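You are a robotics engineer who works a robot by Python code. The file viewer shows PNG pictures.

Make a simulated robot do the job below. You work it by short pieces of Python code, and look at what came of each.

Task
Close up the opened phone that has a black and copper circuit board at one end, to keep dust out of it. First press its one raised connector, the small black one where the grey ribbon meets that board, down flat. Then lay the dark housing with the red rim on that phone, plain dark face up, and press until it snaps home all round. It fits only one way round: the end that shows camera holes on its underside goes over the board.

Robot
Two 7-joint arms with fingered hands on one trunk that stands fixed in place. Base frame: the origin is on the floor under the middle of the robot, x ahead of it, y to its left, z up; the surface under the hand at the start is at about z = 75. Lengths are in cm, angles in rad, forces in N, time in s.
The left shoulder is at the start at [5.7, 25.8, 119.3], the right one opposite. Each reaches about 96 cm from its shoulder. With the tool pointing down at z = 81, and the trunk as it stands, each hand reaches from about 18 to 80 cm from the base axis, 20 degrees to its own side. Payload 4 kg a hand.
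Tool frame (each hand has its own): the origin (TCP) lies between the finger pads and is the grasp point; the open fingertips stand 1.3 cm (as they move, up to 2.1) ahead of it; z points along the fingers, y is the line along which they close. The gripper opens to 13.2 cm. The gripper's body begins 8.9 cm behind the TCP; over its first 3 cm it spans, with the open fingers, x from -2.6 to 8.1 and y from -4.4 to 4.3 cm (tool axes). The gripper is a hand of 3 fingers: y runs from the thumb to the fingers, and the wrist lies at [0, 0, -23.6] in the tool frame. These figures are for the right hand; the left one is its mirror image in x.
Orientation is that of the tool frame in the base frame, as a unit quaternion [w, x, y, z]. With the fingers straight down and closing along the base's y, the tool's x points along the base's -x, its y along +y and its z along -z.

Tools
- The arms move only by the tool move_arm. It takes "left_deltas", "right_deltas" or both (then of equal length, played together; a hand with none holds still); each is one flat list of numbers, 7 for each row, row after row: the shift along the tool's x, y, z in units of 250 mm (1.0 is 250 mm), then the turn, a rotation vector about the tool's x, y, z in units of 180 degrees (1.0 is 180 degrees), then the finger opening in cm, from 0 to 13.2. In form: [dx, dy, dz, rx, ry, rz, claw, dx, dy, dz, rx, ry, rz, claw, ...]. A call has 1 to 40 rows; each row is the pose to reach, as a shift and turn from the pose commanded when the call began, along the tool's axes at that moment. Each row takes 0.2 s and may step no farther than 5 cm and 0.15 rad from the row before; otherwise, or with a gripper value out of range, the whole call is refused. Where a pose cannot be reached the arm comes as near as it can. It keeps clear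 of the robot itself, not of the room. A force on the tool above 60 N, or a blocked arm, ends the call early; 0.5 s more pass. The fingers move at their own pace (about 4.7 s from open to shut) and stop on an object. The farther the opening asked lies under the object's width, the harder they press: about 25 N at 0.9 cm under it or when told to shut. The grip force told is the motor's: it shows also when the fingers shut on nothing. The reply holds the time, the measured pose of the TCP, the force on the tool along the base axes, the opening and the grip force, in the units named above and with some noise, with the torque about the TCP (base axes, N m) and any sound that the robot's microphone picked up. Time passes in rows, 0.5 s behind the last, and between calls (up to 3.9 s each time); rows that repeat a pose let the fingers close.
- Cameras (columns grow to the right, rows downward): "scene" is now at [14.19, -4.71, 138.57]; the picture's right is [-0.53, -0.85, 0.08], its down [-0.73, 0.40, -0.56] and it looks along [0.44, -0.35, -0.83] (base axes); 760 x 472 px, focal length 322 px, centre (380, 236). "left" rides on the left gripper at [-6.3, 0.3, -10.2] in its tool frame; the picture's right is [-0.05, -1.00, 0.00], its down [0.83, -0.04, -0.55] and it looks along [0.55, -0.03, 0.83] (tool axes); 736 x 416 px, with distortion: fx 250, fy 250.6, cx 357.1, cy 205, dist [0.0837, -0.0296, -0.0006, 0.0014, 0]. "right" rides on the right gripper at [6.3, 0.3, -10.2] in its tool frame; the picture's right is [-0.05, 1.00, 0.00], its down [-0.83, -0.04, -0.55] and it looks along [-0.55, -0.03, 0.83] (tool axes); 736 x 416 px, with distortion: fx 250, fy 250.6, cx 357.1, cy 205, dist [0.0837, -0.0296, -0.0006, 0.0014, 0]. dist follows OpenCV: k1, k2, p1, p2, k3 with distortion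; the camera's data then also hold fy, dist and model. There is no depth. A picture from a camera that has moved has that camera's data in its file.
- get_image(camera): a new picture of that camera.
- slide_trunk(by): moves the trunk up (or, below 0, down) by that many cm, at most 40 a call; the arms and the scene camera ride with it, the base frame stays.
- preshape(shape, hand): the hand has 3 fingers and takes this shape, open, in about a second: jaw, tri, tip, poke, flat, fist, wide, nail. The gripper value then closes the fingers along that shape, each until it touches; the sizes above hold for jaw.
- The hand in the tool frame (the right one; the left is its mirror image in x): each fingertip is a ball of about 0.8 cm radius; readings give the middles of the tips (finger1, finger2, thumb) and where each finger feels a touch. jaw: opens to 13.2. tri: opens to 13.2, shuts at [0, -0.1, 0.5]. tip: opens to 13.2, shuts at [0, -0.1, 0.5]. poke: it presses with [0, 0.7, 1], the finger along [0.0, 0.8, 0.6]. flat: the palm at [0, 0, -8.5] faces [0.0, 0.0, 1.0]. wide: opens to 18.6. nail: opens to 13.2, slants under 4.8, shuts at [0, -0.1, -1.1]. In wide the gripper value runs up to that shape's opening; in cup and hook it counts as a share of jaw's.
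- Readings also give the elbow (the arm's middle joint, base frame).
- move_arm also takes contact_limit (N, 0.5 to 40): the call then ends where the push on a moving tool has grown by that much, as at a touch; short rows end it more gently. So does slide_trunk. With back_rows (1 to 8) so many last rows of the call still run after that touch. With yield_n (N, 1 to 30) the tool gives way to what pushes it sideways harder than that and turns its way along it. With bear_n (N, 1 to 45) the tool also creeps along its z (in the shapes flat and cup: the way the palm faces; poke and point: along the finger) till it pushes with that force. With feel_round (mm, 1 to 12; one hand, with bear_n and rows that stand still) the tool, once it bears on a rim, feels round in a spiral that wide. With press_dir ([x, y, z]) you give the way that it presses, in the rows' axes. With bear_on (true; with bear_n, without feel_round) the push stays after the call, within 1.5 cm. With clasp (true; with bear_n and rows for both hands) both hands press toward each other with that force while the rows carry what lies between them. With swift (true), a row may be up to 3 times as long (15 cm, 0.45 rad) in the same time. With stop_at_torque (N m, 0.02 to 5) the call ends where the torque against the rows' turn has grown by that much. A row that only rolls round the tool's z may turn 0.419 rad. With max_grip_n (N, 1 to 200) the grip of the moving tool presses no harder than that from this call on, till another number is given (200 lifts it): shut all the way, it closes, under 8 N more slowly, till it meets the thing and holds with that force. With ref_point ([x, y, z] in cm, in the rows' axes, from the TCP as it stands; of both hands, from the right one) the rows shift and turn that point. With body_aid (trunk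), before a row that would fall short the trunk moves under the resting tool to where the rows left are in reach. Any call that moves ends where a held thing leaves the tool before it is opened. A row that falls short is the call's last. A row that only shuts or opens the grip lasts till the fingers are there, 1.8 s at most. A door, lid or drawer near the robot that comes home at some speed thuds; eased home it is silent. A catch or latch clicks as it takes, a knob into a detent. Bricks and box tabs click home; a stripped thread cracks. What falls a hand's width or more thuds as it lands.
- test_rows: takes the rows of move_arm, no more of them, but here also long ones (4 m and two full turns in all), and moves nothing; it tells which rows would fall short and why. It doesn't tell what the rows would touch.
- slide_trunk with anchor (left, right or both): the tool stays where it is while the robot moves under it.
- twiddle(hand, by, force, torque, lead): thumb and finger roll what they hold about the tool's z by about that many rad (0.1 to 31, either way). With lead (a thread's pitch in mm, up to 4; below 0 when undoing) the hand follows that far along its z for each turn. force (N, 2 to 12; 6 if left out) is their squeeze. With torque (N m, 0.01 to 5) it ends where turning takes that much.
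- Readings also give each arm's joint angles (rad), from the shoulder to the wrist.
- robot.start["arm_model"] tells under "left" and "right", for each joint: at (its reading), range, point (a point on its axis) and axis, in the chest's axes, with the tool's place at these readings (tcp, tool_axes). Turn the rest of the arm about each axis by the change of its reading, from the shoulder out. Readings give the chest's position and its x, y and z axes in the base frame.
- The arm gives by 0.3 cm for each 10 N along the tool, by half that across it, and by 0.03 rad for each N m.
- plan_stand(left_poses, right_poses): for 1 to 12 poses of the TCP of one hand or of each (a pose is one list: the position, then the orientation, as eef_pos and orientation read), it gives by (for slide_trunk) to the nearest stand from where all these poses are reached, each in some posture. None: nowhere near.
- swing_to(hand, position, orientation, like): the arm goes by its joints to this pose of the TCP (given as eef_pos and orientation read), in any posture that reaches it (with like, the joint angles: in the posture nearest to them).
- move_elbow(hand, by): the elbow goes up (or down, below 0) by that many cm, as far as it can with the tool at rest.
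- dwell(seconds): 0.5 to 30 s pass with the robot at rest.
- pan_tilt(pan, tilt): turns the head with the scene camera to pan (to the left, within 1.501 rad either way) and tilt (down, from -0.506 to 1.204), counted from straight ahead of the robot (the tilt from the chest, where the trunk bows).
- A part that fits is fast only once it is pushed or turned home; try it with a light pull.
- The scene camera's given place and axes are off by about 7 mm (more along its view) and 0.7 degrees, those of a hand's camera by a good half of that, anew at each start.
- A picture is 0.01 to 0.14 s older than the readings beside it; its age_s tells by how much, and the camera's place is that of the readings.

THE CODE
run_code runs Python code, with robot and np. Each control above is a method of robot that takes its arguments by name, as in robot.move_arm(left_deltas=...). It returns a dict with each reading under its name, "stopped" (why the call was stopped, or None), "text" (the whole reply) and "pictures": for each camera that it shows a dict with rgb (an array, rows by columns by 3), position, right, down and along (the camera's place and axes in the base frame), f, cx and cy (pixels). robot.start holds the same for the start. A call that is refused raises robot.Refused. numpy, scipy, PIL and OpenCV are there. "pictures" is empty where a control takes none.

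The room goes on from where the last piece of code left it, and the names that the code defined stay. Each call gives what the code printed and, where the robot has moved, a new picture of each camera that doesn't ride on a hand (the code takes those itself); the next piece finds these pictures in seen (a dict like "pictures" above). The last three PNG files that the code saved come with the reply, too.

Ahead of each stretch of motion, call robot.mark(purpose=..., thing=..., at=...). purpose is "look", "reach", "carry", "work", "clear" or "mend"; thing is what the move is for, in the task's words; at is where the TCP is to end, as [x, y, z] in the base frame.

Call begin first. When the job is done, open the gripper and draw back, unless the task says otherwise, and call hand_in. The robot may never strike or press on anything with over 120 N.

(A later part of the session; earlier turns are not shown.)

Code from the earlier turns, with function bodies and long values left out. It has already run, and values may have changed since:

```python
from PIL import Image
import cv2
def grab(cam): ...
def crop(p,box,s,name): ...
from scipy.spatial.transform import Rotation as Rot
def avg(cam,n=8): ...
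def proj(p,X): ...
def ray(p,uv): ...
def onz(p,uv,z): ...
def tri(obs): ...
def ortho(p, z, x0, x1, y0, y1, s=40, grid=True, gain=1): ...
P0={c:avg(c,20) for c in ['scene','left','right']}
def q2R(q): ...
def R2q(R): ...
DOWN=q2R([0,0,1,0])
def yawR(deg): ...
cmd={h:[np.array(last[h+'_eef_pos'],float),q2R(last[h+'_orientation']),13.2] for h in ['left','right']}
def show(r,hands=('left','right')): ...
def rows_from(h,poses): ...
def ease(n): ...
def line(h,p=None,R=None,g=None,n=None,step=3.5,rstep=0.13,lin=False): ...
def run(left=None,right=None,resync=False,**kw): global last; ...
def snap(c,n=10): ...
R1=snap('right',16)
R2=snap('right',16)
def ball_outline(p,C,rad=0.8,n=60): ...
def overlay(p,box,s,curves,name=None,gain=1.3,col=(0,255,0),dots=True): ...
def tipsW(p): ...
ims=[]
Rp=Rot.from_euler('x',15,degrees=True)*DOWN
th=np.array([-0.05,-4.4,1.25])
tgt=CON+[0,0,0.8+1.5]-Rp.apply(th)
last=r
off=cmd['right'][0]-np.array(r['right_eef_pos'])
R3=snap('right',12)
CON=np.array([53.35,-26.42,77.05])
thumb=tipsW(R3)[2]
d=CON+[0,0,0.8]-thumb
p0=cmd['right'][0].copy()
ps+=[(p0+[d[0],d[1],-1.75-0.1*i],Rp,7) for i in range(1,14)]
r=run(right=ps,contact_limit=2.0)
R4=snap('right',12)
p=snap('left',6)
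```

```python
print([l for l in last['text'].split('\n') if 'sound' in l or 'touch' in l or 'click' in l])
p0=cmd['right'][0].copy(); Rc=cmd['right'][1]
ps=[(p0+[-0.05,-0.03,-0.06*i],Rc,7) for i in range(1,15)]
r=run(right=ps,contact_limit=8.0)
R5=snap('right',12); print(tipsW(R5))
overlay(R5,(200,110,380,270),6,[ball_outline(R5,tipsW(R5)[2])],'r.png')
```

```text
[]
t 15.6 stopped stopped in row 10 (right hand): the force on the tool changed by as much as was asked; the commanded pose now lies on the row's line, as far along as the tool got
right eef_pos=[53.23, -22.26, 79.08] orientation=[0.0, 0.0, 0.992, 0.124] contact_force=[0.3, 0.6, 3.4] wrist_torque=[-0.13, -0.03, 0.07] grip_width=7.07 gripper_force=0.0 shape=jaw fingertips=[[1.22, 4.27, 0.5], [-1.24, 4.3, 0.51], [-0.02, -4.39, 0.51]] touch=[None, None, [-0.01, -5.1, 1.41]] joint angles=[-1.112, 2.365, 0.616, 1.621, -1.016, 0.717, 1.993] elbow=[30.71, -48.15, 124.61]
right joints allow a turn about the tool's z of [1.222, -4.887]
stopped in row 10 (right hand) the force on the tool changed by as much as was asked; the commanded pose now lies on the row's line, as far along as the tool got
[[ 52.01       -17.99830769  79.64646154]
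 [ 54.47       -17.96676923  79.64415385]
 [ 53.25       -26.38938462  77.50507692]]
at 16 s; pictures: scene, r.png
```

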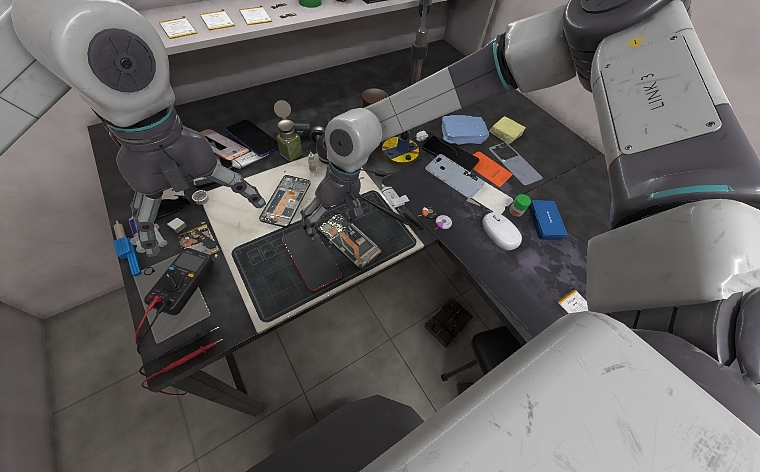

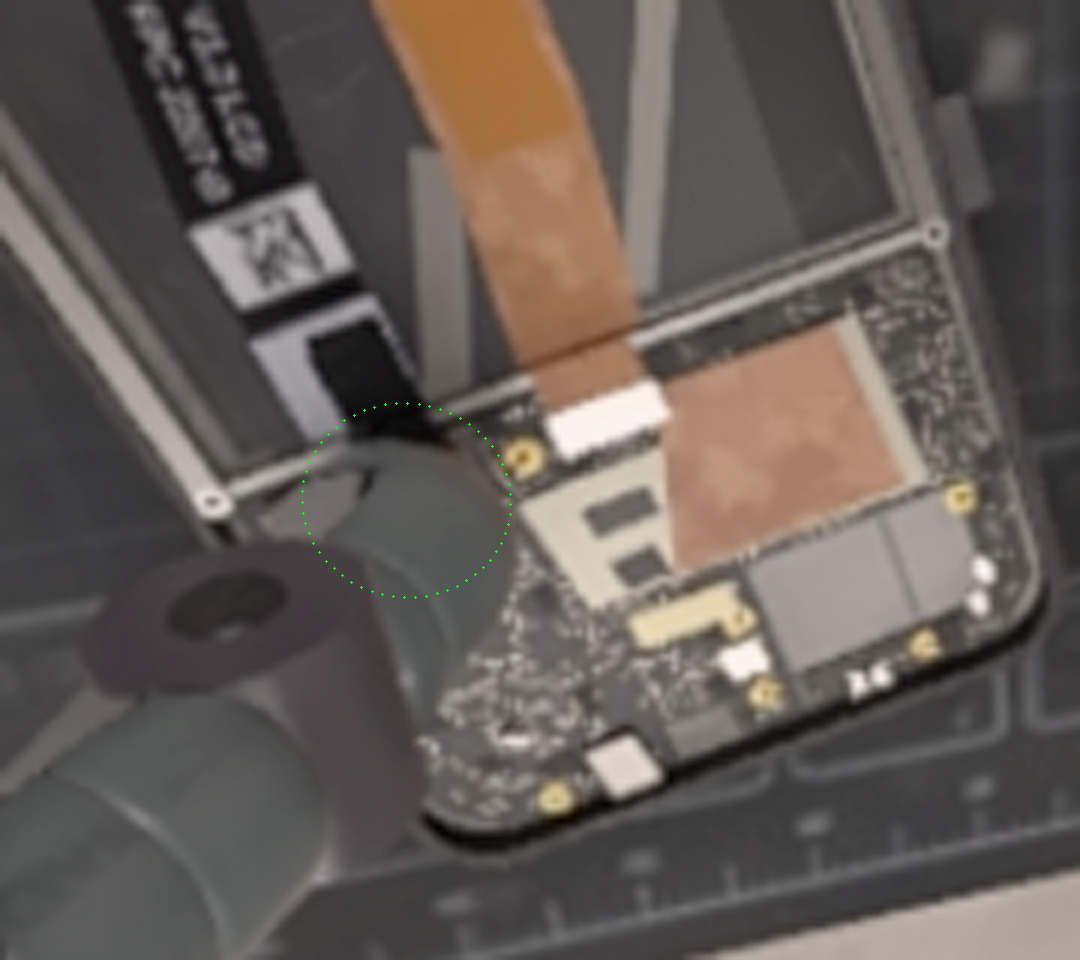

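```python
print(last['text'][-700:])
from scipy.optimize import least_squares
def gray(p):
    if 'g' not in p: p['g']=np.sqrt(p['rgb'].astype(np.float32).mean(-1))
    return p['g']
def patch(p,c,half,s=40):
    n=int(half*s); a=np.arange(-n,n+1)/s
    X=np.stack([c[0]-a[:,None]+0*a[None],c[1]-a[None]+0*a[:,None],np.full((2*n+1,2*n+1),c[2])],-1)
    uv=proj(p,X).astype(np.float32)
    H,W=p['rgb'].shape[:2]
    if uv.min()<1 or uv[...,0].max()>W-2 or uv[...,1].max()>H-2 or ((X-p['position'])@p['along']).min()<1: return None
    return cv2.remap(gray(p),uv[...,0],uv[...,1],cv2.INTER_CUBIC)
def match(ref,p,c,half=0.7,srch=0.6,s=40):
    T=patch(ref,c,half,s); I=patch(p,c,half+srch,s)
    if T is None or I is None: return None,0
    T=cv2.GaussianBlur(T,(0,0),1.5);I=cv2.GaussianBlur(I,(0,0),1.5)
    m=cv2.matchTemplate(I,T,cv2.TM_CCOEFF_NORMED); i,j=np.unravel_index(m.argmax(),m.shape)
    if i in(0,m.shape[0]-1) or j in(0,m.shape[1]-1): return None,0
    di=0.5*(m[i-1,j]-m[i+1,j])/(m[i-1,j]-2*m[i,j]+m[i+1,j]); dj=0.5*(m[i,j-1]-m[i,j+1])/(m[i,j-1]-2*m[i,j]+m[i,j+1])
    n=(m.shape[0]-1)/2
    return proj(p,np.array([c[0]-(i+di-n)/s,c[1]-(j+dj-n)/s,c[2]])),float(m.max())
def fromR1(x,y,z): return onz(R1,proj(R1,[x,y,76.6]),z)
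feats={'orangeTab':(48.7,-27.1,76.3,.8),'label':(51.4,-27.0,76.3,.7),'blk':(48.4,-23.0,76.3,.7),'bend':(47.0,-25.8,76.5,.8),'bend2':(45.2,-24.8,76.5,.8),
'copperTL':(54.4,-22.2,76.7,.6),'copperBL':(52.6,-22.6,76.7,.6),'spk':(42.8,-24.2,76.6,.6),'ant':(43.5,-26.9,76.6,.6),'ant2':(44.4,-29.4,76.6,.5),'shield':(54.5,-24.7,76.7,.6),'pad':(47.9,-28.4,76.3,.6),
'm1':(56.0,-29.1,76,1.0),'m2':(54.2,-31.8,76,1.0),'m3':(57.7,-31.8,76,1.0),'m4':(56,-34.4,76,1.0),'m5':(50.45,-20.95,76,.4),'m6':(54.2,-29.1,76,.7),'m7':(41.5,-40.5,76,1.2),'blackbit':(62.8,-28.2,75.8,1.4)}
V={'R0':P0['right'],'R1':R1,'R2':R2,'R3':R3,'R4':R4,'R5':R5,'L0':P0['left']}
obs={}
for k,(x,y,z,h) in feats.items():
    c=fromR1(x,y,z); o={}
    for n,p in V.items():
        uv,sc=match(R1,p,c,h)
        if sc>0.8: o[n]=uv
    obs[k]=o
    X,res=tri([(V[n],uv) for n,uv in o.items() if n[0]=='R']) if sum(n[0]=='R' for n in o)>1 else (None,None)
    print(k,list(o),None if X is None else X.round(2),None if X is None else np.abs(res).max())
for n,p in V.items():
    Rt=q2R(p['q']); print(n,Rt.inv().apply(p['position']-p['tcp']).round(2))
```

```text
ht_gripper_force: 0.0
right_shape: jaw
right_fingertips: [[1.22, 4.27, 0.5], [-1.24, 4.3, 0.51], [-0.02, -4.39, 0.51]]
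right_touch: [-, -, [-0.01, -5.1, 1.41]]
right_joint angles: [-1.112, 2.365, 0.616, 1.621, -1.016, 0.717, 1.993]
right_elbow: [30.71, -48.15, 124.61]
right joints allow a turn about the tool's z of: [1.222, -4.887]
trunk travel left (down, up): [-22.7, 23.5]
chest position: [2.33, -0.14, 119.77]
chest axes: [[0.9892, 0.0002, -0.1462], [-0.0001, 1.0, 0.0011], [0.1462, -0.001, 0.9892]]
head pan, tilt: [-0.562, 0.852]
stopped in row 10 (right hand): the force on the tool changed by as much as was asked; the commanded pose now lies on the row's line, as far along as the tool got
orangeTab ['R0', 'R1', 'R2', 'R3', 'R4', 'R5', 'L0'] [ 48.87 -27.07  76.24] 1.6
label ['R0', 'R1', 'R2', 'R3', 'R4', 'R5', 'L0'] [ 51.62 -26.97  76.23] 1.6
blk ['R1', 'R2', 'R3', 'R4', 'R5'] [ 48.61 -22.82  75.89] 1.7
bend ['R0', 'R1', 'L0'] [ 47.1  -25.78  76.3 ] 0.4
bend2 ['R0', 'R1', 'L0'] [ 45.29 -24.77  76.31] 0.6
copperTL ['R0', 'R1', 'R2', 'R3', 'R4', 'R5'] [ 54.69 -22.07  76.16] 1.7
copperBL ['R0', 'R1', 'R2', 'R3', 'R4', 'R5', 'L0'] [ 52.82 -22.48  76.23] 1.8
spk ['R0', 'R1', 'L0'] [ 42.86 -24.17  76.29] 0.9
ant ['R0', 'R1', 'L0'] [ 43.57 -26.9   76.31] 0.8
ant2 ['R0', 'R1', 'L0'] [ 44.48 -29.43  76.33] 0.7
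shield ['R1', 'R2', 'R3', 'R4', 'R5'] [ 54.99 -24.62  75.84] 1.2
pad ['R0', 'R1', 'R2', 'R3', 'R4', 'R5', 'L0'] [ 48.05 -28.4   76.25] 1.6
m1 ['R0', 'R1', 'R2', 'L0'] [ 56.41 -29.18  76.16] 1.2
m2 ['R0', 'R1', 'R2', 'R3', 'R4', 'R5', 'L0'] [ 54.58 -31.91  76.08] 1.7
m3 ['R0', 'R1', 'R2'] [ 58.09 -31.93  76.24] 1.2
m4 ['R1', 'R2', 'R3', 'R4', 'R5', 'L0'] [ 56.57 -34.74  75.87] 1.5
m5 ['R0', 'R1', 'R2', 'R3', 'R4', 'R5', 'L0'] [ 50.84 -20.63  75.75] 1.8
m6 ['R0', 'R1', 'R2', 'R3', 'L0'] [ 54.59 -29.16  76.07] 1.4
m7 ['R0', 'L0'] None None
blackbit ['R0', 'R1', 'R3', 'R4', 'R5'] [ 62.97 -28.21  76.46] 1.1
R0 [  6.31   0.48 -10.24]
R1 [  6.42   0.41 -10.13]
R2 [  6.18   0.28 -10.28]
R3 [  6.34   0.47 -10.1 ]
R4 [  6.44   0.55 -10.33]
R5 [  6.24   0.37 -10.26]
L0 [ -6.34   0.4  -10.24]
at 16 s; pictures: none, as the robot has not moved
```

```python
def adj(p,mount,dv):
    q=dict(p); A=np.stack([p['right'],p['down'],p['along']],1)
    pos=p['position']+A@mount[:3]; A=A@Rot.from_rotvec(mount[3:]).as_matrix()
    Rv=Rot.from_rotvec(dv[3:]).as_matrix(); A=Rv@A
    q['position']=pos+dv[:3]; q['right'],q['down'],q['along']=A.T
    return q
# fingertip pixel offsets seen (observed - predicted)
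tipobs={'R1':[(0,[1,4.5]),(1,[0,3]),(2,[0.5,1.5])],'L0':[(0,[2.5,-7.5]),(1,[1,-7.5]),(2,[-3,-7.5])],'R4':[(2,[2,2.5])],'R5':[(2,[0,6])]}
def BA(V,obs,matk,tipobs):
    names=list(V); ks=[k for k in obs if len(obs[k])>1]
    X0=np.array([tri([(V[n],uv) for n,uv in obs[k].items()])[0] for k in ks])
    def un(x):
        M={'R':x[:6],'L':x[6:12]}; dv=x[12:12+6*len(names)].reshape(-1,6); X=x[12+6*len(names):-1].reshape(-1,3)
        return M,dv,X,x[-1]
    def res(x):
        M,dv,X,zm=un(x); C={n:adj(V[n],M[n[0]],dv[i]) for i,n in enumerate(names)}
        r=[M[m]/[.25,.25,.35,.007,.007,.007] for m in 'RL']+[(dv/[.07,.07,.07,.002,.002,.002]).ravel()]
        for n in names:
            idx=[i for i,k in enumerate(ks) if n in obs[k]]
            if idx: r.append(((proj(C[n],X[idx])-np.array([obs[ks[i]][n] for i in idx]))/0.3).ravel())
        r.append(np.array([(X[i,2]-zm)/0.02 for i,k in enumerate(ks) if k in matk]))
        for n,l in tipobs.items():
            for j,o in l:
                T=tipsW(V[n])[j]; r.append((proj(C[n],T)-proj(V[n],T)-o)/2.0)
        return np.concatenate(r)
    x0=np.concatenate([np.zeros(12+6*len(names)),X0.ravel(),[75.8]])
    s=least_squares(res,x0,loss='soft_l1',f_scale=2,x_scale='jac')
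    M,dv,X,zm=un(s.x)
    return M,{n:adj(V[n],M[n[0]],dv[i]) for i,n in enumerate(names)},dict(zip(ks,X)),zm,dv,np.sqrt(np.mean(s.fun**2))
obs.pop('blackbit',None); obs.pop('m7',None)
M,C,XF,zm,dv,rms=BA(V,obs,[k for k in obs if k[0]=='m'],tipobs)
print({k:v.round(3) for k,v in M.items()},zm,rms); print(dv.round(3))
for k in XF: print(k,XF[k].round(2))
ims=[ortho(C[n],76.55,52,55,-28.5,-24,110,gain=1.2) for n in ['R0','R1','R2','R3','L0','R5']]
Image.fromarray(np.vstack([np.hstack(ims[:2]),np.hstack(ims[2:4]),np.hstack(ims[4:])])).save('o.png')
```

```text
{'R': array([-0.09 , -0.169, -0.091,  0.001,  0.004,  0.   ]), 'L': array([ 0.038,  0.275, -0.142, -0.003, -0.002, -0.005])} 76.18270430331333 0.4161185241873378
[[ 0.014 -0.022  0.003  0.     0.    -0.001]
 [ 0.06   0.024 -0.018  0.    -0.001 -0.   ]
 [-0.053  0.071 -0.121  0.     0.001  0.   ]
 [-0.023 -0.027  0.081 -0.    -0.     0.   ]
 [ 0.016 -0.082 -0.012 -0.001 -0.    -0.001]
 [-0.026  0.001  0.023  0.     0.     0.001]
 [-0.013 -0.004  0.015  0.     0.     0.   ]]
orangeTab [ 48.61 -27.06  76.43]
label [ 51.32 -26.95  76.44]
blk [ 48.31 -22.92  76.39]
bend [ 46.88 -25.76  76.45]
bend2 [ 45.07 -24.75  76.44]
copperTL [ 54.31 -22.13  76.45]
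copperBL [ 52.43 -22.56  76.6 ]
spk [ 42.66 -24.21  76.61]
ant [ 43.37 -26.86  76.4 ]
ant2 [ 44.28 -29.38  76.44]
shield [ 54.32 -24.65  76.61]
pad [ 47.82 -28.37  76.43]
m1 [ 56.13 -29.1   76.18]
m2 [ 54.29 -31.85  76.18]
m3 [ 57.85 -31.84  76.19]
m4 [ 56.11 -34.5   76.18]
m5 [ 50.48 -20.78  76.18]
m6 [ 54.3  -29.11  76.18]
at 16 s; pictures: o.png
```

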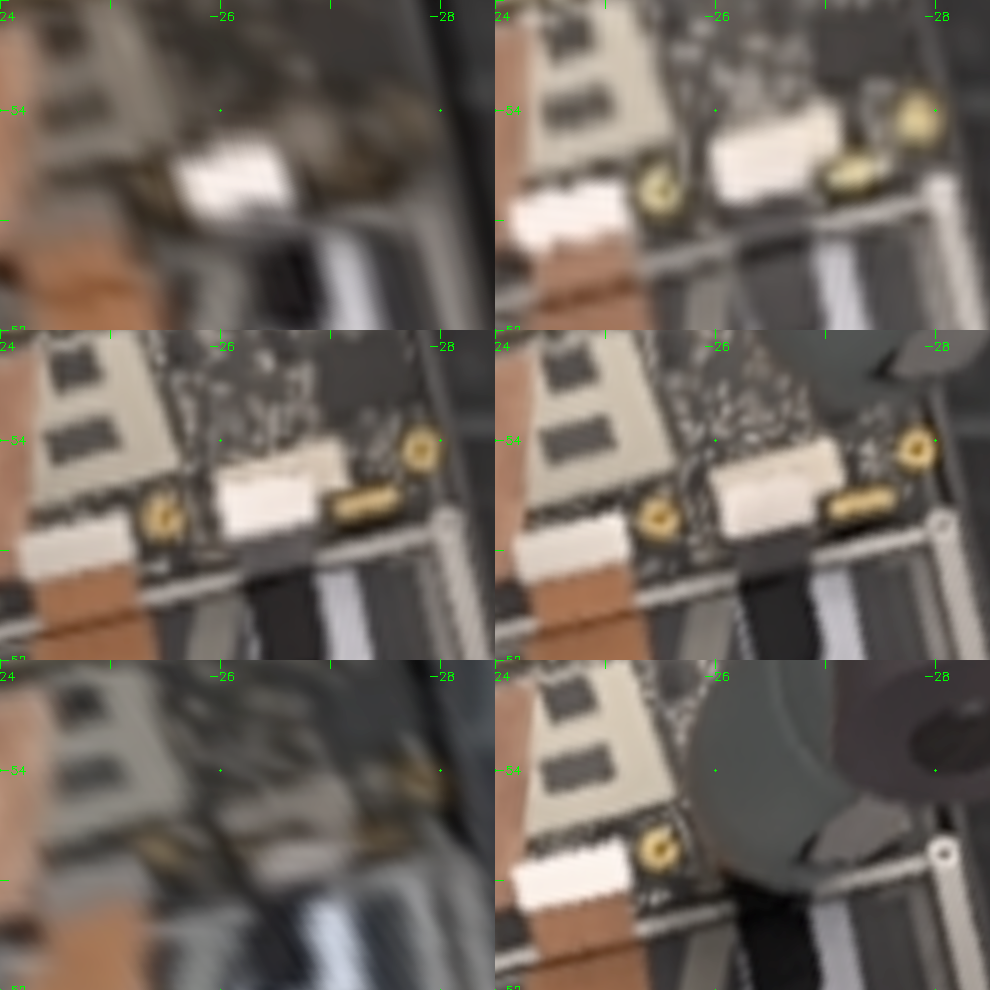

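```python
p0=cmd['right'][0].copy(); Rc=cmd['right'][1]
robot.mark(purpose="work",thing="raised connector: press it flat",at=list(map(float,p0+[0.1,0.33,-0.1])))
ps=[(p0+v,Rc,7) for v in np.array([[0,0,0.3],[0.03,0.1,0.55],[0.1,0.33,0.55],[0.1,0.33,0.4],[0.1,0.33,0.28]])]
ps+=[(p0+[0.1,0.33,0.28-0.08*i],Rc,7) for i in range(1,16)]
r=run(right=ps,contact_limit=11.0)
R6=snap('right',12); print(tipsW(R6))
overlay(R6,(200,110,380,270),6,[],'r.png')
```

```text
t 19.0 stopped stopped in row 15 (right hand): the force on the tool changed by as much as was asked; the commanded pose now lies on the row's line, as far along as the tool got
right eef_pos=[53.47, -21.97, 79.03] orientation=[-0.001, 0.001, 0.992, 0.123] contact_force=[0.2, 0.7, 1.6] wrist_torque=[-0.11, 0.0, 0.03] grip_width=6.9 gripper_force=0.1 shape=jaw fingertips=[[1.22, 4.27, 0.5], [-1.24, 4.3, 0.51], [0.02, -4.43, 0.4]] touch=[None, None, [0.18, -4.89, 1.33]] joint angles=[-1.114, 2.379, 0.614, 1.614, -1.005, 0.714, 1.995] elbow=[30.79, -47.77, 124.99]
right joints allow a turn about the tool's z of [1.222, -4.887]
stopped in row 15 (right hand) the force on the tool changed by as much as was asked; the commanded pose now lies on the row's line, as far along as the tool got
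[[ 52.25866496 -17.70507693  79.59071257]
 [ 54.71870467 -17.67782208  79.582852  ]
 [ 53.43941746 -26.16811317  77.56023454]]
at 19 s; pictures: scene, r.png
```

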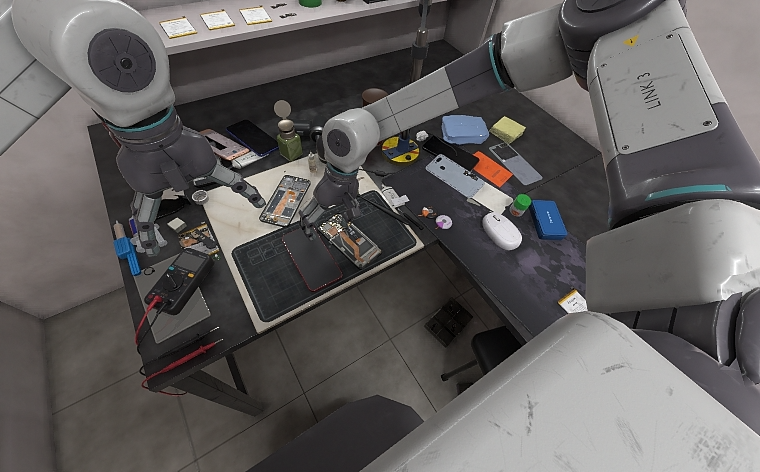

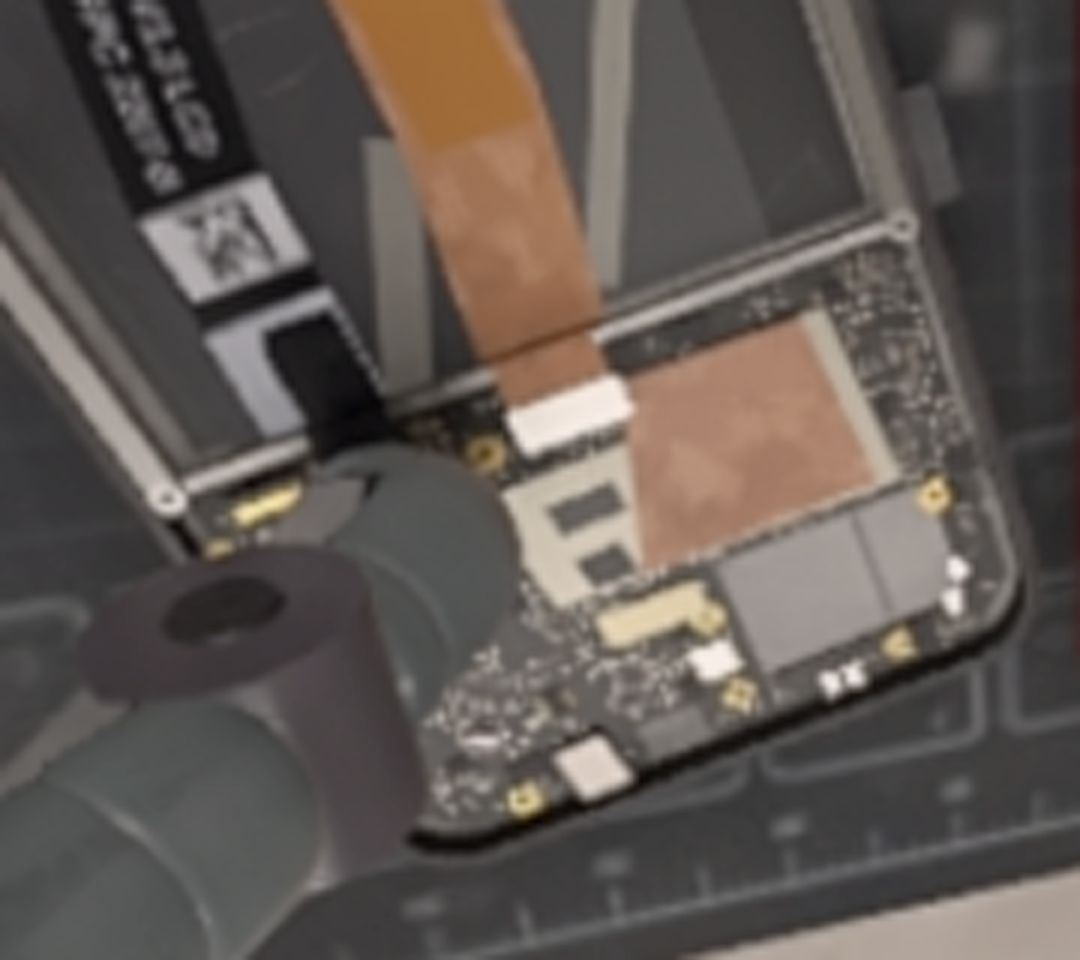

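```python
robot.mark(purpose="clear",thing="connector",at=[53.45,-22.7,81.6])
r=run(right=line('right',[53.45,-22.7,81.6],Rp,n=3))
R7=snap('right',12)
ims=[ortho(adj(p,M['R'],np.zeros(6)),76.55,51,55,-28.5,-24,130,gain=1.4) for p in (R3,R7)]
Image.fromarray(np.hstack(ims)).save('o.png')
L2=snap('left',12); crop(L2,(480,0,660,160),6,'l.png')
```

```text
t 20.1 stopped None
right eef_pos=[53.44, -22.79, 81.63] orientation=[0.002, 0.001, 0.991, 0.137] contact_force=[0.0, -1.2, 0.2] wrist_torque=[0.03, -0.02, -0.01] grip_width=6.97 gripper_force=0.0 shape=jaw fingertips=[[1.22, 4.27, 0.5], [-1.24, 4.3, 0.51], [0.02, -4.43, 0.4]] joint angles=[-1.058, 2.323, 0.613, 1.649, -0.99, 0.75, 1.965] elbow=[29.49, -49.42, 125.94]
right joints allow a turn about the tool's z of [1.396, -4.887]
at 20 s; pictures: scene, o.png, l.png
```

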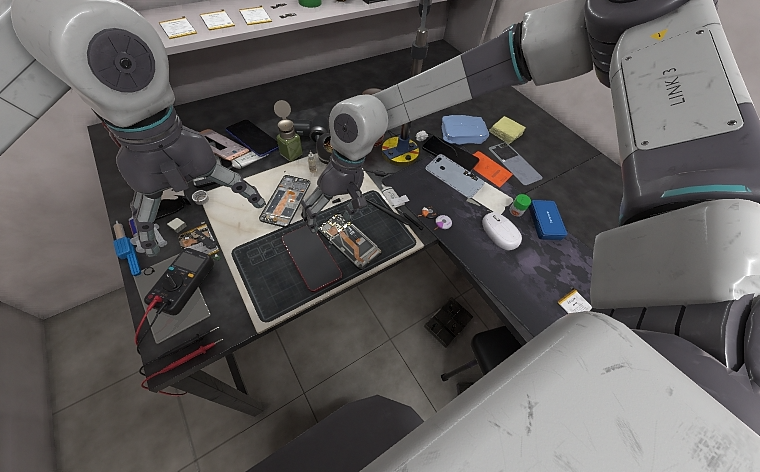

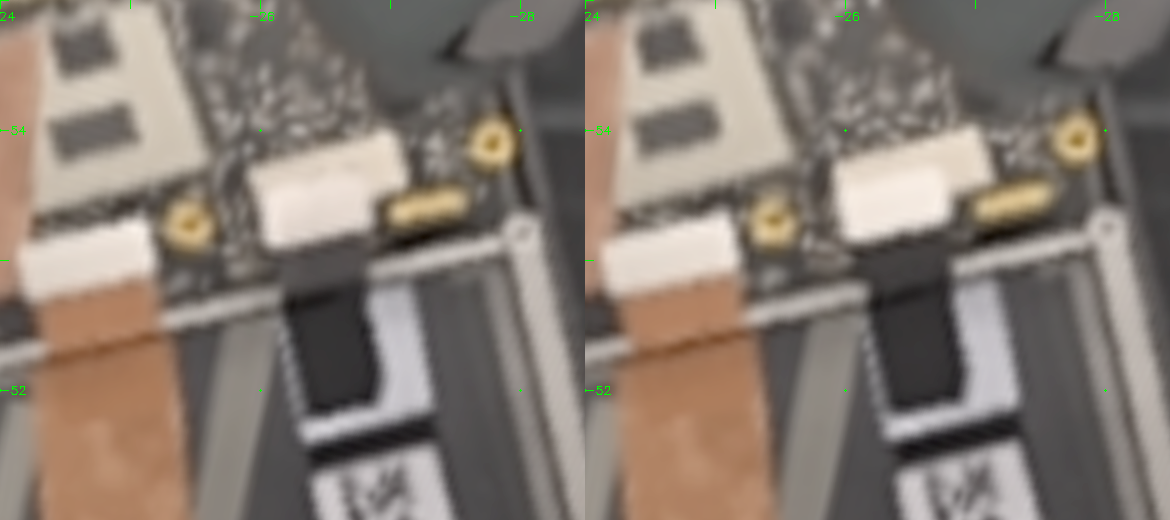

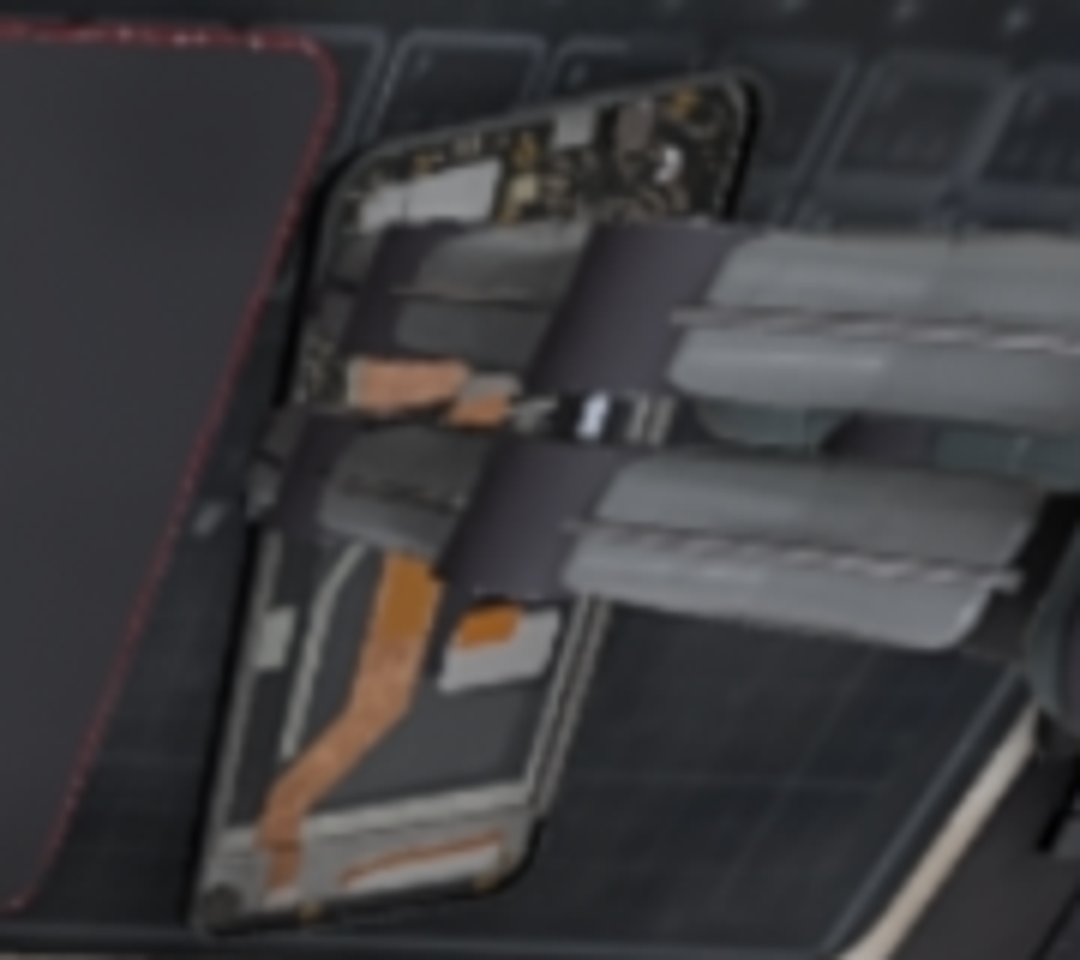

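```python
ims=[ortho(C[n],76.18,41,59.5,-24.5,-11,36,gain=1.6) for n in ['R0','R1','L0']]
Image.fromarray(np.hstack(ims)).save('o.png')
def samp(p,X):
    uv=proj(p,X).astype(np.float32)
    return cv2.remap(p['rgb'].astype(np.float32),uv[...,0],uv[...,1],cv2.INTER_CUBIC)
def prof(p,z,xs,ys):
    X=np.stack([xs[:,None]+0*ys,ys+0*xs[:,None],np.full((len(xs),len(ys)),z)],-1); return samp(p,X).mean(0)
rows=[]
for n,xs in [('R0',np.arange(44.5,48,.05)),('R1',np.arange(44.5,48,.05)),('R3',np.arange(47,49,.05)),('R5',np.arange(47,49,.05)),('L0',np.arange(44.5,48,.05))]:
    row=[]
    for yc in(-12.2,-19.8):
        ys=np.arange(yc+1.25,yc-1.25,-0.005)[:500]; pr=prof(C[n],76.18,xs,ys)
        im=np.repeat((255*(np.clip(pr,0,255)/255)**.6)[None],160,0).astype(np.uint8).copy()
        for k,col in enumerate([(255,80,80),(80,255,80)]):
            cv2.polylines(im,[np.stack([np.arange(500),159-pr[:,k]*1.3],1).astype(np.int32)],False,col)
        for y in np.arange(np.ceil((yc-1.25)*5)/5,yc+1.25,.2):
            c=int((yc+1.25-y)*200); cv2.line(im,(c,0),(c,8),(255,255,0)); cv2.putText(im,f"{-y:.1f}",(c-14,20),0,.35,(255,255,0))
        cv2.putText(im,n,(5,150),0,.5,(255,255,255)); row.append(im)
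    rows.append(np.hstack(row)); print(n,C[n]['position'].round(2))
Image.fromarray(np.vstack(rows)).save('p.png')
ps=[([49.4,-16,81],DOWN,9),([49.4,-16,77.4],DOWN,9),([49.4,-16,82],DOWN,9),([47,-24,95],Rot.from_euler('x',65,degrees=True)*DOWN,9),([49.3,-25.5,82],yawR(13),9),([49.3,-25.5,78],yawR(13),9),([49.3,-25.5,82],yawR(100),9),([50.5,-25.3,78],yawR(193),9)]
print(robot.test_rows(right_deltas=rows_from('right',ps))['text'])
```

```text
R0 [ 41.17 -48.39 114.01]
R1 [ 41.78 -26.58  95.89]
R3 [ 46.89 -24.97  91.55]
R5 [ 46.77 -24.5   89.09]
L0 [ 55.21  -1.66 110.67]
right hand would fall short: row 2, 8 (row 2: joint 1, 2 at its end (1 is at the shoulder); short by 1.3 cm and 0.0 rad; another posture of the arm reaches the last pose; with body_aid the robot looks for a place from which the rows are in reach)
right fingertips at the last pose, as now bent (base frame): [[52.6, -29.1, 77.4], [50.2, -29.7, 77.3], [49.4, -20.9, 77.6]]
at 20 s; pictures: scene, o.png, p.png
```

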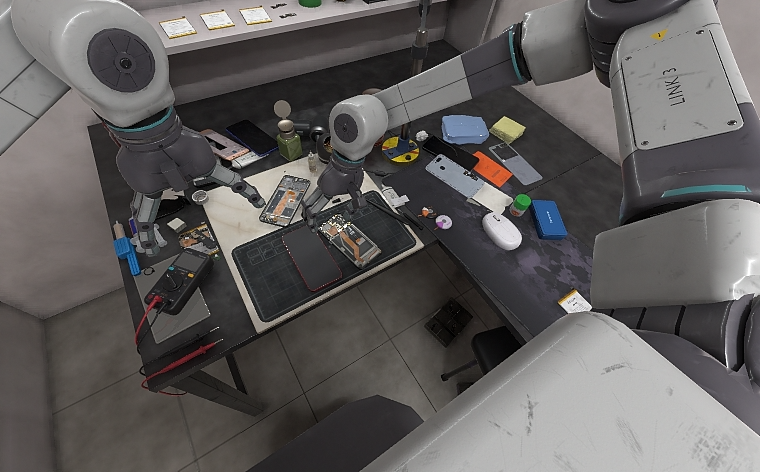

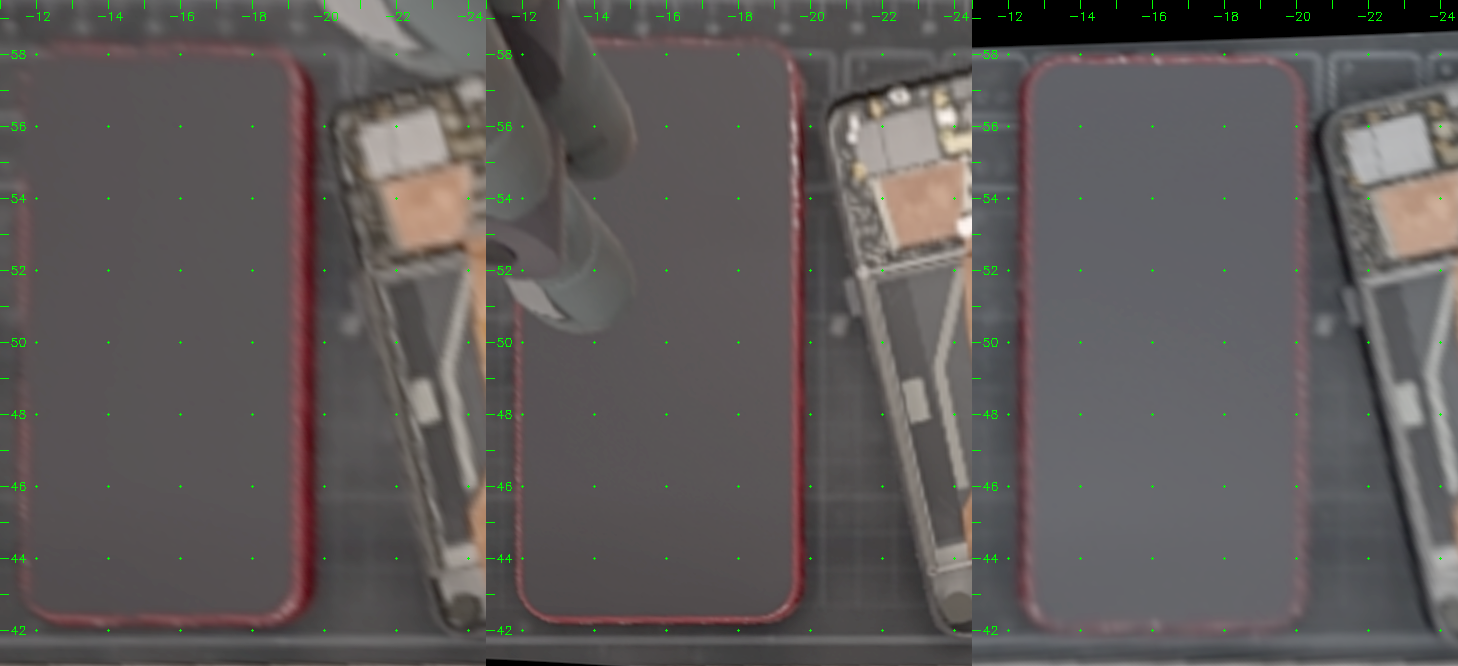

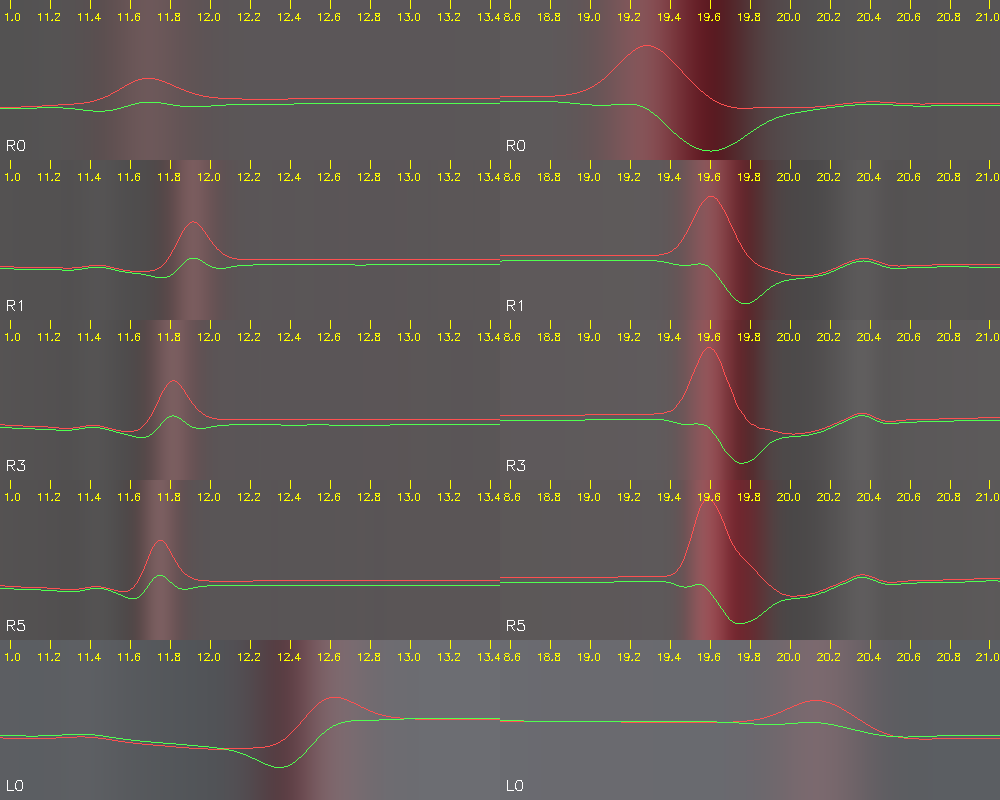

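```python
AM=robot.start['arm_model']
def fk(h,q,dz=0):
    m=AM[h]; Rm=np.eye(3); t=np.zeros(3); el=None
    for i in range(7):
        pt=np.array(m['point'][i]); 
        if i==3: el=Rm@pt+t
        Ri=Rot.from_rotvec(np.array(m['axis'][i])*(q[i]-m['at'][i])).as_matrix()
        t=Rm@(pt-Ri@pt)+t; Rm=Rm@Ri
    A=np.array(last['chest axes']).T; c=np.array(last['chest position'])+[0,0,dz]
    return c+A@(Rm@m['tcp']+t),Rot.from_matrix(A@Rm@np.array(m['tool_axes']).T),c+A@el
print(fk('right',last['right_joint angles'])[0],last['right_eef_pos'])
def ik(h,p,R,q0,dz=0):
    rg=np.array(AM[h]['range'])
    def f(q):
        P,Q,_=fk(h,q,dz); mar=np.minimum(q-rg[:,0],rg[:,1]-q)
        return np.concatenate([P-p,30*(Q*R.inv()).as_rotvec(),0.02*(q-q0),0.3*np.maximum(0,0.4-mar)])
    s=least_squares(f,np.clip(q0,rg[:,0]+.01,rg[:,1]-.01),bounds=(rg[:,0],rg[:,1]))
    q=s.x; return q,np.linalg.norm(s.fun[:6]),np.minimum(q-rg[:,0],rg[:,1]-q).min(),fk(h,q,dz)[2]
for dz in(0,-8,-14):
    q=np.array(last['right_joint angles']); print('right',dz)
    for p,R,g in ps:
        q,e,m,el=ik('right',np.array(p),R,q,dz); print(p,q.round(2),round(e,2),round(m,2),el.round())
for dz in(0,-10):
    q=np.array(last['left_joint angles']); print('left',dz)
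    for p,R,g in ps[:2]+ps[4:]:
        q,e,m,el=ik('left',np.array(p),R,q,dz); print(p,q.round(2),round(e,2),round(m,2),el.round())
```

```text
[ 53.17119164 -22.61339334  81.85591526] [53.44, -22.79, 81.63]
right 0
[49.4, -16, 81] [-1.1   2.57  0.75  1.72 -1.34  0.92  2.52] 0.0 0.0 [ 35. -42. 127.]
[49.4, -16, 77.4] [-1.15  2.57  0.73  1.7  -1.38  0.85  2.52] 1.02 0.0 [ 35. -42. 125.]
[49.4, -16, 82] [-1.08  2.56  0.75  1.73 -1.32  0.93  2.51] 0.0 0.0 [ 34. -43. 127.]
[47, -24, 95] [-0.77  1.88  0.26  1.86 -0.07  0.95  1.01] 0.0 0.39 [ 17. -58. 124.]
[49.3, -25.5, 82] [-0.96  2.38  0.57  1.77 -1.3   0.88  2.09] 0.0 0.18 [ 30. -48. 129.]
[49.3, -25.5, 78] [-1.04  2.43  0.55  1.72 -1.31  0.8   2.09] 0.0 0.11 [ 32. -47. 127.]
[49.3, -25.5, 82] [-0.96  2.38  0.58  1.77 -1.31  0.89  0.57] 0.0 0.19 [ 30. -48. 128.]
[50.5, -25.3, 78] [-1.06  2.45  0.57  1.68 -1.29  0.81 -1.07] 0.0 0.09 [ 32. -46. 127.]
right -8
[49.4, -16, 81] [-0.97  2.49  0.82  1.79 -1.28  1.06  2.49] 0.0 0.07 [ 32. -44. 122.]
[49.4, -16, 77.4] [-1.02  2.53  0.78  1.76 -1.3   0.99  2.51] 0.0 0.04 [ 33. -44. 121.]
[49.4, -16, 82] [-0.96  2.48  0.83  1.79 -1.27  1.08  2.49] 0.0 0.08 [ 32. -45. 122.]
[47, -24, 95] [-0.76  1.72  0.53  1.88 -0.32  1.05  1.35] 0.0 0.4 [ 13. -59. 113.]
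[49.3, -25.5, 82] [-0.83  2.28  0.66  1.84 -1.28  1.08  2.07] 0.0 0.28 [ 27. -50. 122.]
[49.3, -25.5, 78] [-0.89  2.33  0.62  1.81 -1.3   0.98  2.08] 0.0 0.24 [ 28. -49. 122.]
[49.3, -25.5, 82] [-0.84  2.28  0.67  1.83 -1.29  1.08  0.55] 0.0 0.29 [ 27. -50. 122.]
[50.5, -25.3, 78] [-0.91  2.35  0.63  1.77 -1.28  0.98 -1.08] 0.0 0.22 [ 29. -49. 121.]
right -14
[49.4, -16, 81] [-0.9   2.44  0.89  1.81 -1.23  1.19  2.48] 0.0 0.12 [ 31. -46. 118.]
[49.4, -16, 77.4] [-0.94  2.47  0.85  1.8  -1.26  1.11  2.49] 0.0 0.1 [ 32. -45. 117.]
[49.4, -16, 82] [-0.89  2.43  0.91  1.81 -1.23  1.21  2.48] 0.0 0.13 [ 30. -46. 118.]
[47, -24, 95] [-0.75  1.69  0.7   1.88 -0.38  1.12  1.53] 0.0 0.4 [ 12. -59. 107.]
[49.3, -25.5, 82] [-0.78  2.22  0.77  1.85 -1.26  1.24  2.06] 0.0 0.35 [ 25. -52. 117.]
[49.3, -25.5, 78] [-0.81  2.26  0.7   1.84 -1.28  1.13  2.07] 0.0 0.31 [ 26. -51. 117.]
[49.3, -25.5, 82] [-0.78  2.22  0.77  1.85 -1.27  1.24  0.55] 0.0 0.35 [ 25. -52. 117.]
[50.5, -25.3, 78] [-0.83  2.28  0.71  1.8  -1.26  1.13 -1.09] 0.0 0.28 [ 27. -50. 117.]
left 0
[49.4, -16, 81] [ 1.36 -0.1  -1.47  1.05 -1.95  1.51 -0.43] 0.0 0.3 [ 37.  19. 108.]
[49.4, -16, 77.4] [ 1.31 -0.12 -1.49  1.   -1.98  1.46 -0.45] 0.0 0.28 [ 37.  19. 106.]
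[49.3, -25.5, 82] [ 1.4  -0.4  -1.47  0.67 -1.93  1.46 -0.27] 0.84 0.0 [ 34.  10. 110.]
[49.3, -25.5, 78] [ 1.31 -0.4  -1.44  0.65 -2.02  1.42 -0.29] 1.28 0.0 [ 34.  10. 108.]
[49.3, -25.5, 82] [ 1.4  -0.4  -1.47  0.67 -1.93  1.46  1.25] 0.85 0.0 [ 34.  10. 110.]
[50.5, -25.3, 78] [ 1.32 -0.4  -1.44  0.62 -2.01  1.41  2.82] 1.53 0.0 [ 34.  10. 108.]
left -10
[49.4, -16, 81] [ 1.55 -0.08 -1.48  1.13 -1.76  1.6  -0.37] 0.0 0.32 [ 39.  20. 104.]
[49.4, -16, 77.4] [ 1.52 -0.09 -1.53  1.11 -1.77  1.54 -0.38] 0.0 0.32 [ 39.  20. 103.]
[49.3, -25.5, 82] [ 1.63 -0.4  -1.54  0.71 -1.67  1.54 -0.23] 0.28 0.0 [ 36.  10. 107.]
[49.3, -25.5, 78] [ 1.53 -0.4  -1.52  0.7  -1.78  1.52 -0.24] 0.42 0.0 [ 35.  10. 104.]
[49.3, -25.5, 82] [ 1.63 -0.4  -1.54  0.71 -1.67  1.54  1.29] 0.28 0.0 [ 36.  10. 107.]
[50.5, -25.3, 78] [ 1.54 -0.4  -1.51  0.67 -1.77  1.51  2.87] 0.64 0.0 [ 35.  10. 104.]
at 20 s; pictures: none, as the robot has not moved
```

```python
robot.mark(purpose="reach",thing="dark housing with the red rim",at=[49.2,-15.95,79.5])
r=robot.slide_trunk(by=-10,anchor='right'); last=r; show(r)
for h in cmd: cmd[h][0]=np.array(r[h+'_eef_pos'],float); cmd[h][1]=q2R(r[h+'_orientation'])
RL=Rot.from_euler('x',-66,degrees=True)*DOWN
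pl=line('left',[53,-1.5,90],RL,n=14)
pr=line('right',[49.2,-15.95,79.8],DOWN,g=8.4,n=14)
print(robot.test_rows(left_deltas=rows_from('left',pl),right_deltas=rows_from('right',pr))['text'])
L3=snap('left',8); crop(L3,(0,0,736,416),2,'l.png')
```

```text
t 22.2 stopped None
left eef_pos=[49.05, -1.8, 90.3] orientation=[-0.001, 0.0, 1.0, 0.003] contact_force=[-0.1, -0.4, -0.8] wrist_torque=[-0.01, -0.01, 0.01] grip_width=13.19 gripper_force=0.0 shape=jaw fingertips=[[-1.18, 7.45, 0.53], [1.18, 7.38, 0.5], [-0.01, -7.52, 0.4]] joint angles=[1.698, 0.321, -1.234, 1.698, -1.695, 1.873, -0.239] elbow=[42.98, 33.69, 103.62]
right eef_pos=[53.33, -22.75, 81.69] orientation=[0.002, 0.001, 0.991, 0.137] contact_force=[-0.6, 0.1, 0.6] wrist_torque=[-0.02, 0.0, 0.0] grip_width=6.97 gripper_force=0.1 shape=jaw fingertips=[[1.22, 4.27, 0.5], [-1.24, 4.3, 0.51], [0.02, -4.43, 0.4]] joint angles=[-0.609, 2.147, 0.623, 1.895, -1.075, 0.972, 2.122] elbow=[27.62, -53.11, 118.49]
every row is in reach
left fingertips at the last pose, as now bent (base frame): [[54.0, 1.0, 83.0], [51.6, 1.0, 83.0], [52.8, -4.9, 96.7]]
right fingertips at the last pose, as now bent (base frame): [[48.0, -11.6, 79.2], [50.4, -11.6, 79.2], [49.2, -20.3, 79.3]]
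at 22 s; pictures: scene, l.png
```

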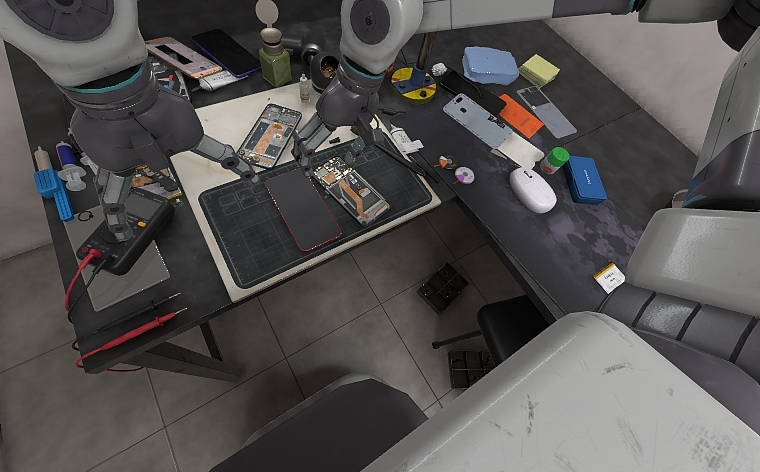

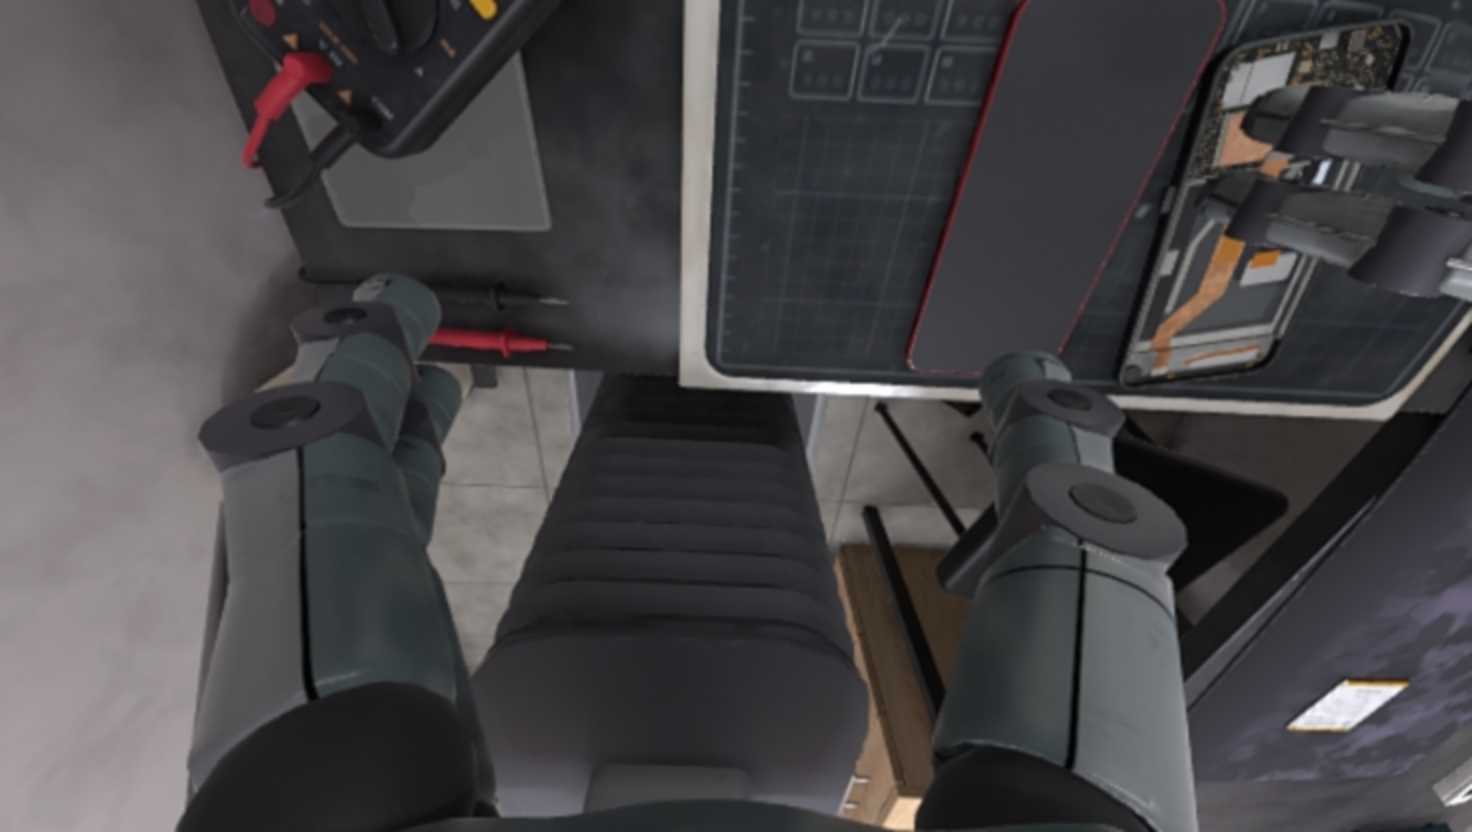

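```python
r=run(left=pl,right=pr)
R8=snap('right',12); L4=snap('left',12)
crop(R8,(0,0,736,416),2,'r.png'); crop(L4,(0,0,736,416),2,'l.png')
Z6=np.zeros(6)
ims=[ortho(adj(p,M[k],Z6),76.55,50.5,56,-29,-23.5,80,gain=1.4) for p,k in ((R8,'R'),(L4,'L'),(P0['left'],'L'))]
Image.fromarray(np.hstack(ims)).save('o.png')
```

```text
t 26.2 stopped None
left eef_pos=[52.76, -1.55, 89.88] orientation=[0.001, 0.0, 0.837, -0.547] contact_force=[0.1, 0.0, 1.0] wrist_torque=[0.02, -0.01, 0.05] grip_width=13.19 gripper_force=0.1 shape=jaw fingertips=[[-1.18, 7.45, 0.53], [1.18, 7.38, 0.5], [-0.01, -7.52, 0.4]] joint angles=[0.993, 0.759, -0.845, 1.864, -1.26, 0.951, -0.962] elbow=[29.07, 47.43, 89.3]
right eef_pos=[49.18, -15.85, 79.74] orientation=[-0.002, 0.0, 1.0, 0.004] contact_force=[-0.3, 0.3, -0.5] wrist_torque=[-0.04, 0.0, -0.03] grip_width=8.04 gripper_force=0.1 shape=jaw fingertips=[[1.26, 4.85, 0.54], [-1.21, 4.87, 0.47], [0.01, -5.14, 0.42]] joint angles=[-0.719, 2.431, 0.794, 1.972, -1.292, 1.068, 2.594] elbow=[34.24, -46.13, 120.49]
left joints allow a turn about the tool's z of [2.094, -5.411]
right joints allow a turn about the tool's z of [0.349, -5.585]
at 26 s; pictures: scene, r.png, l.png, o.png
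```

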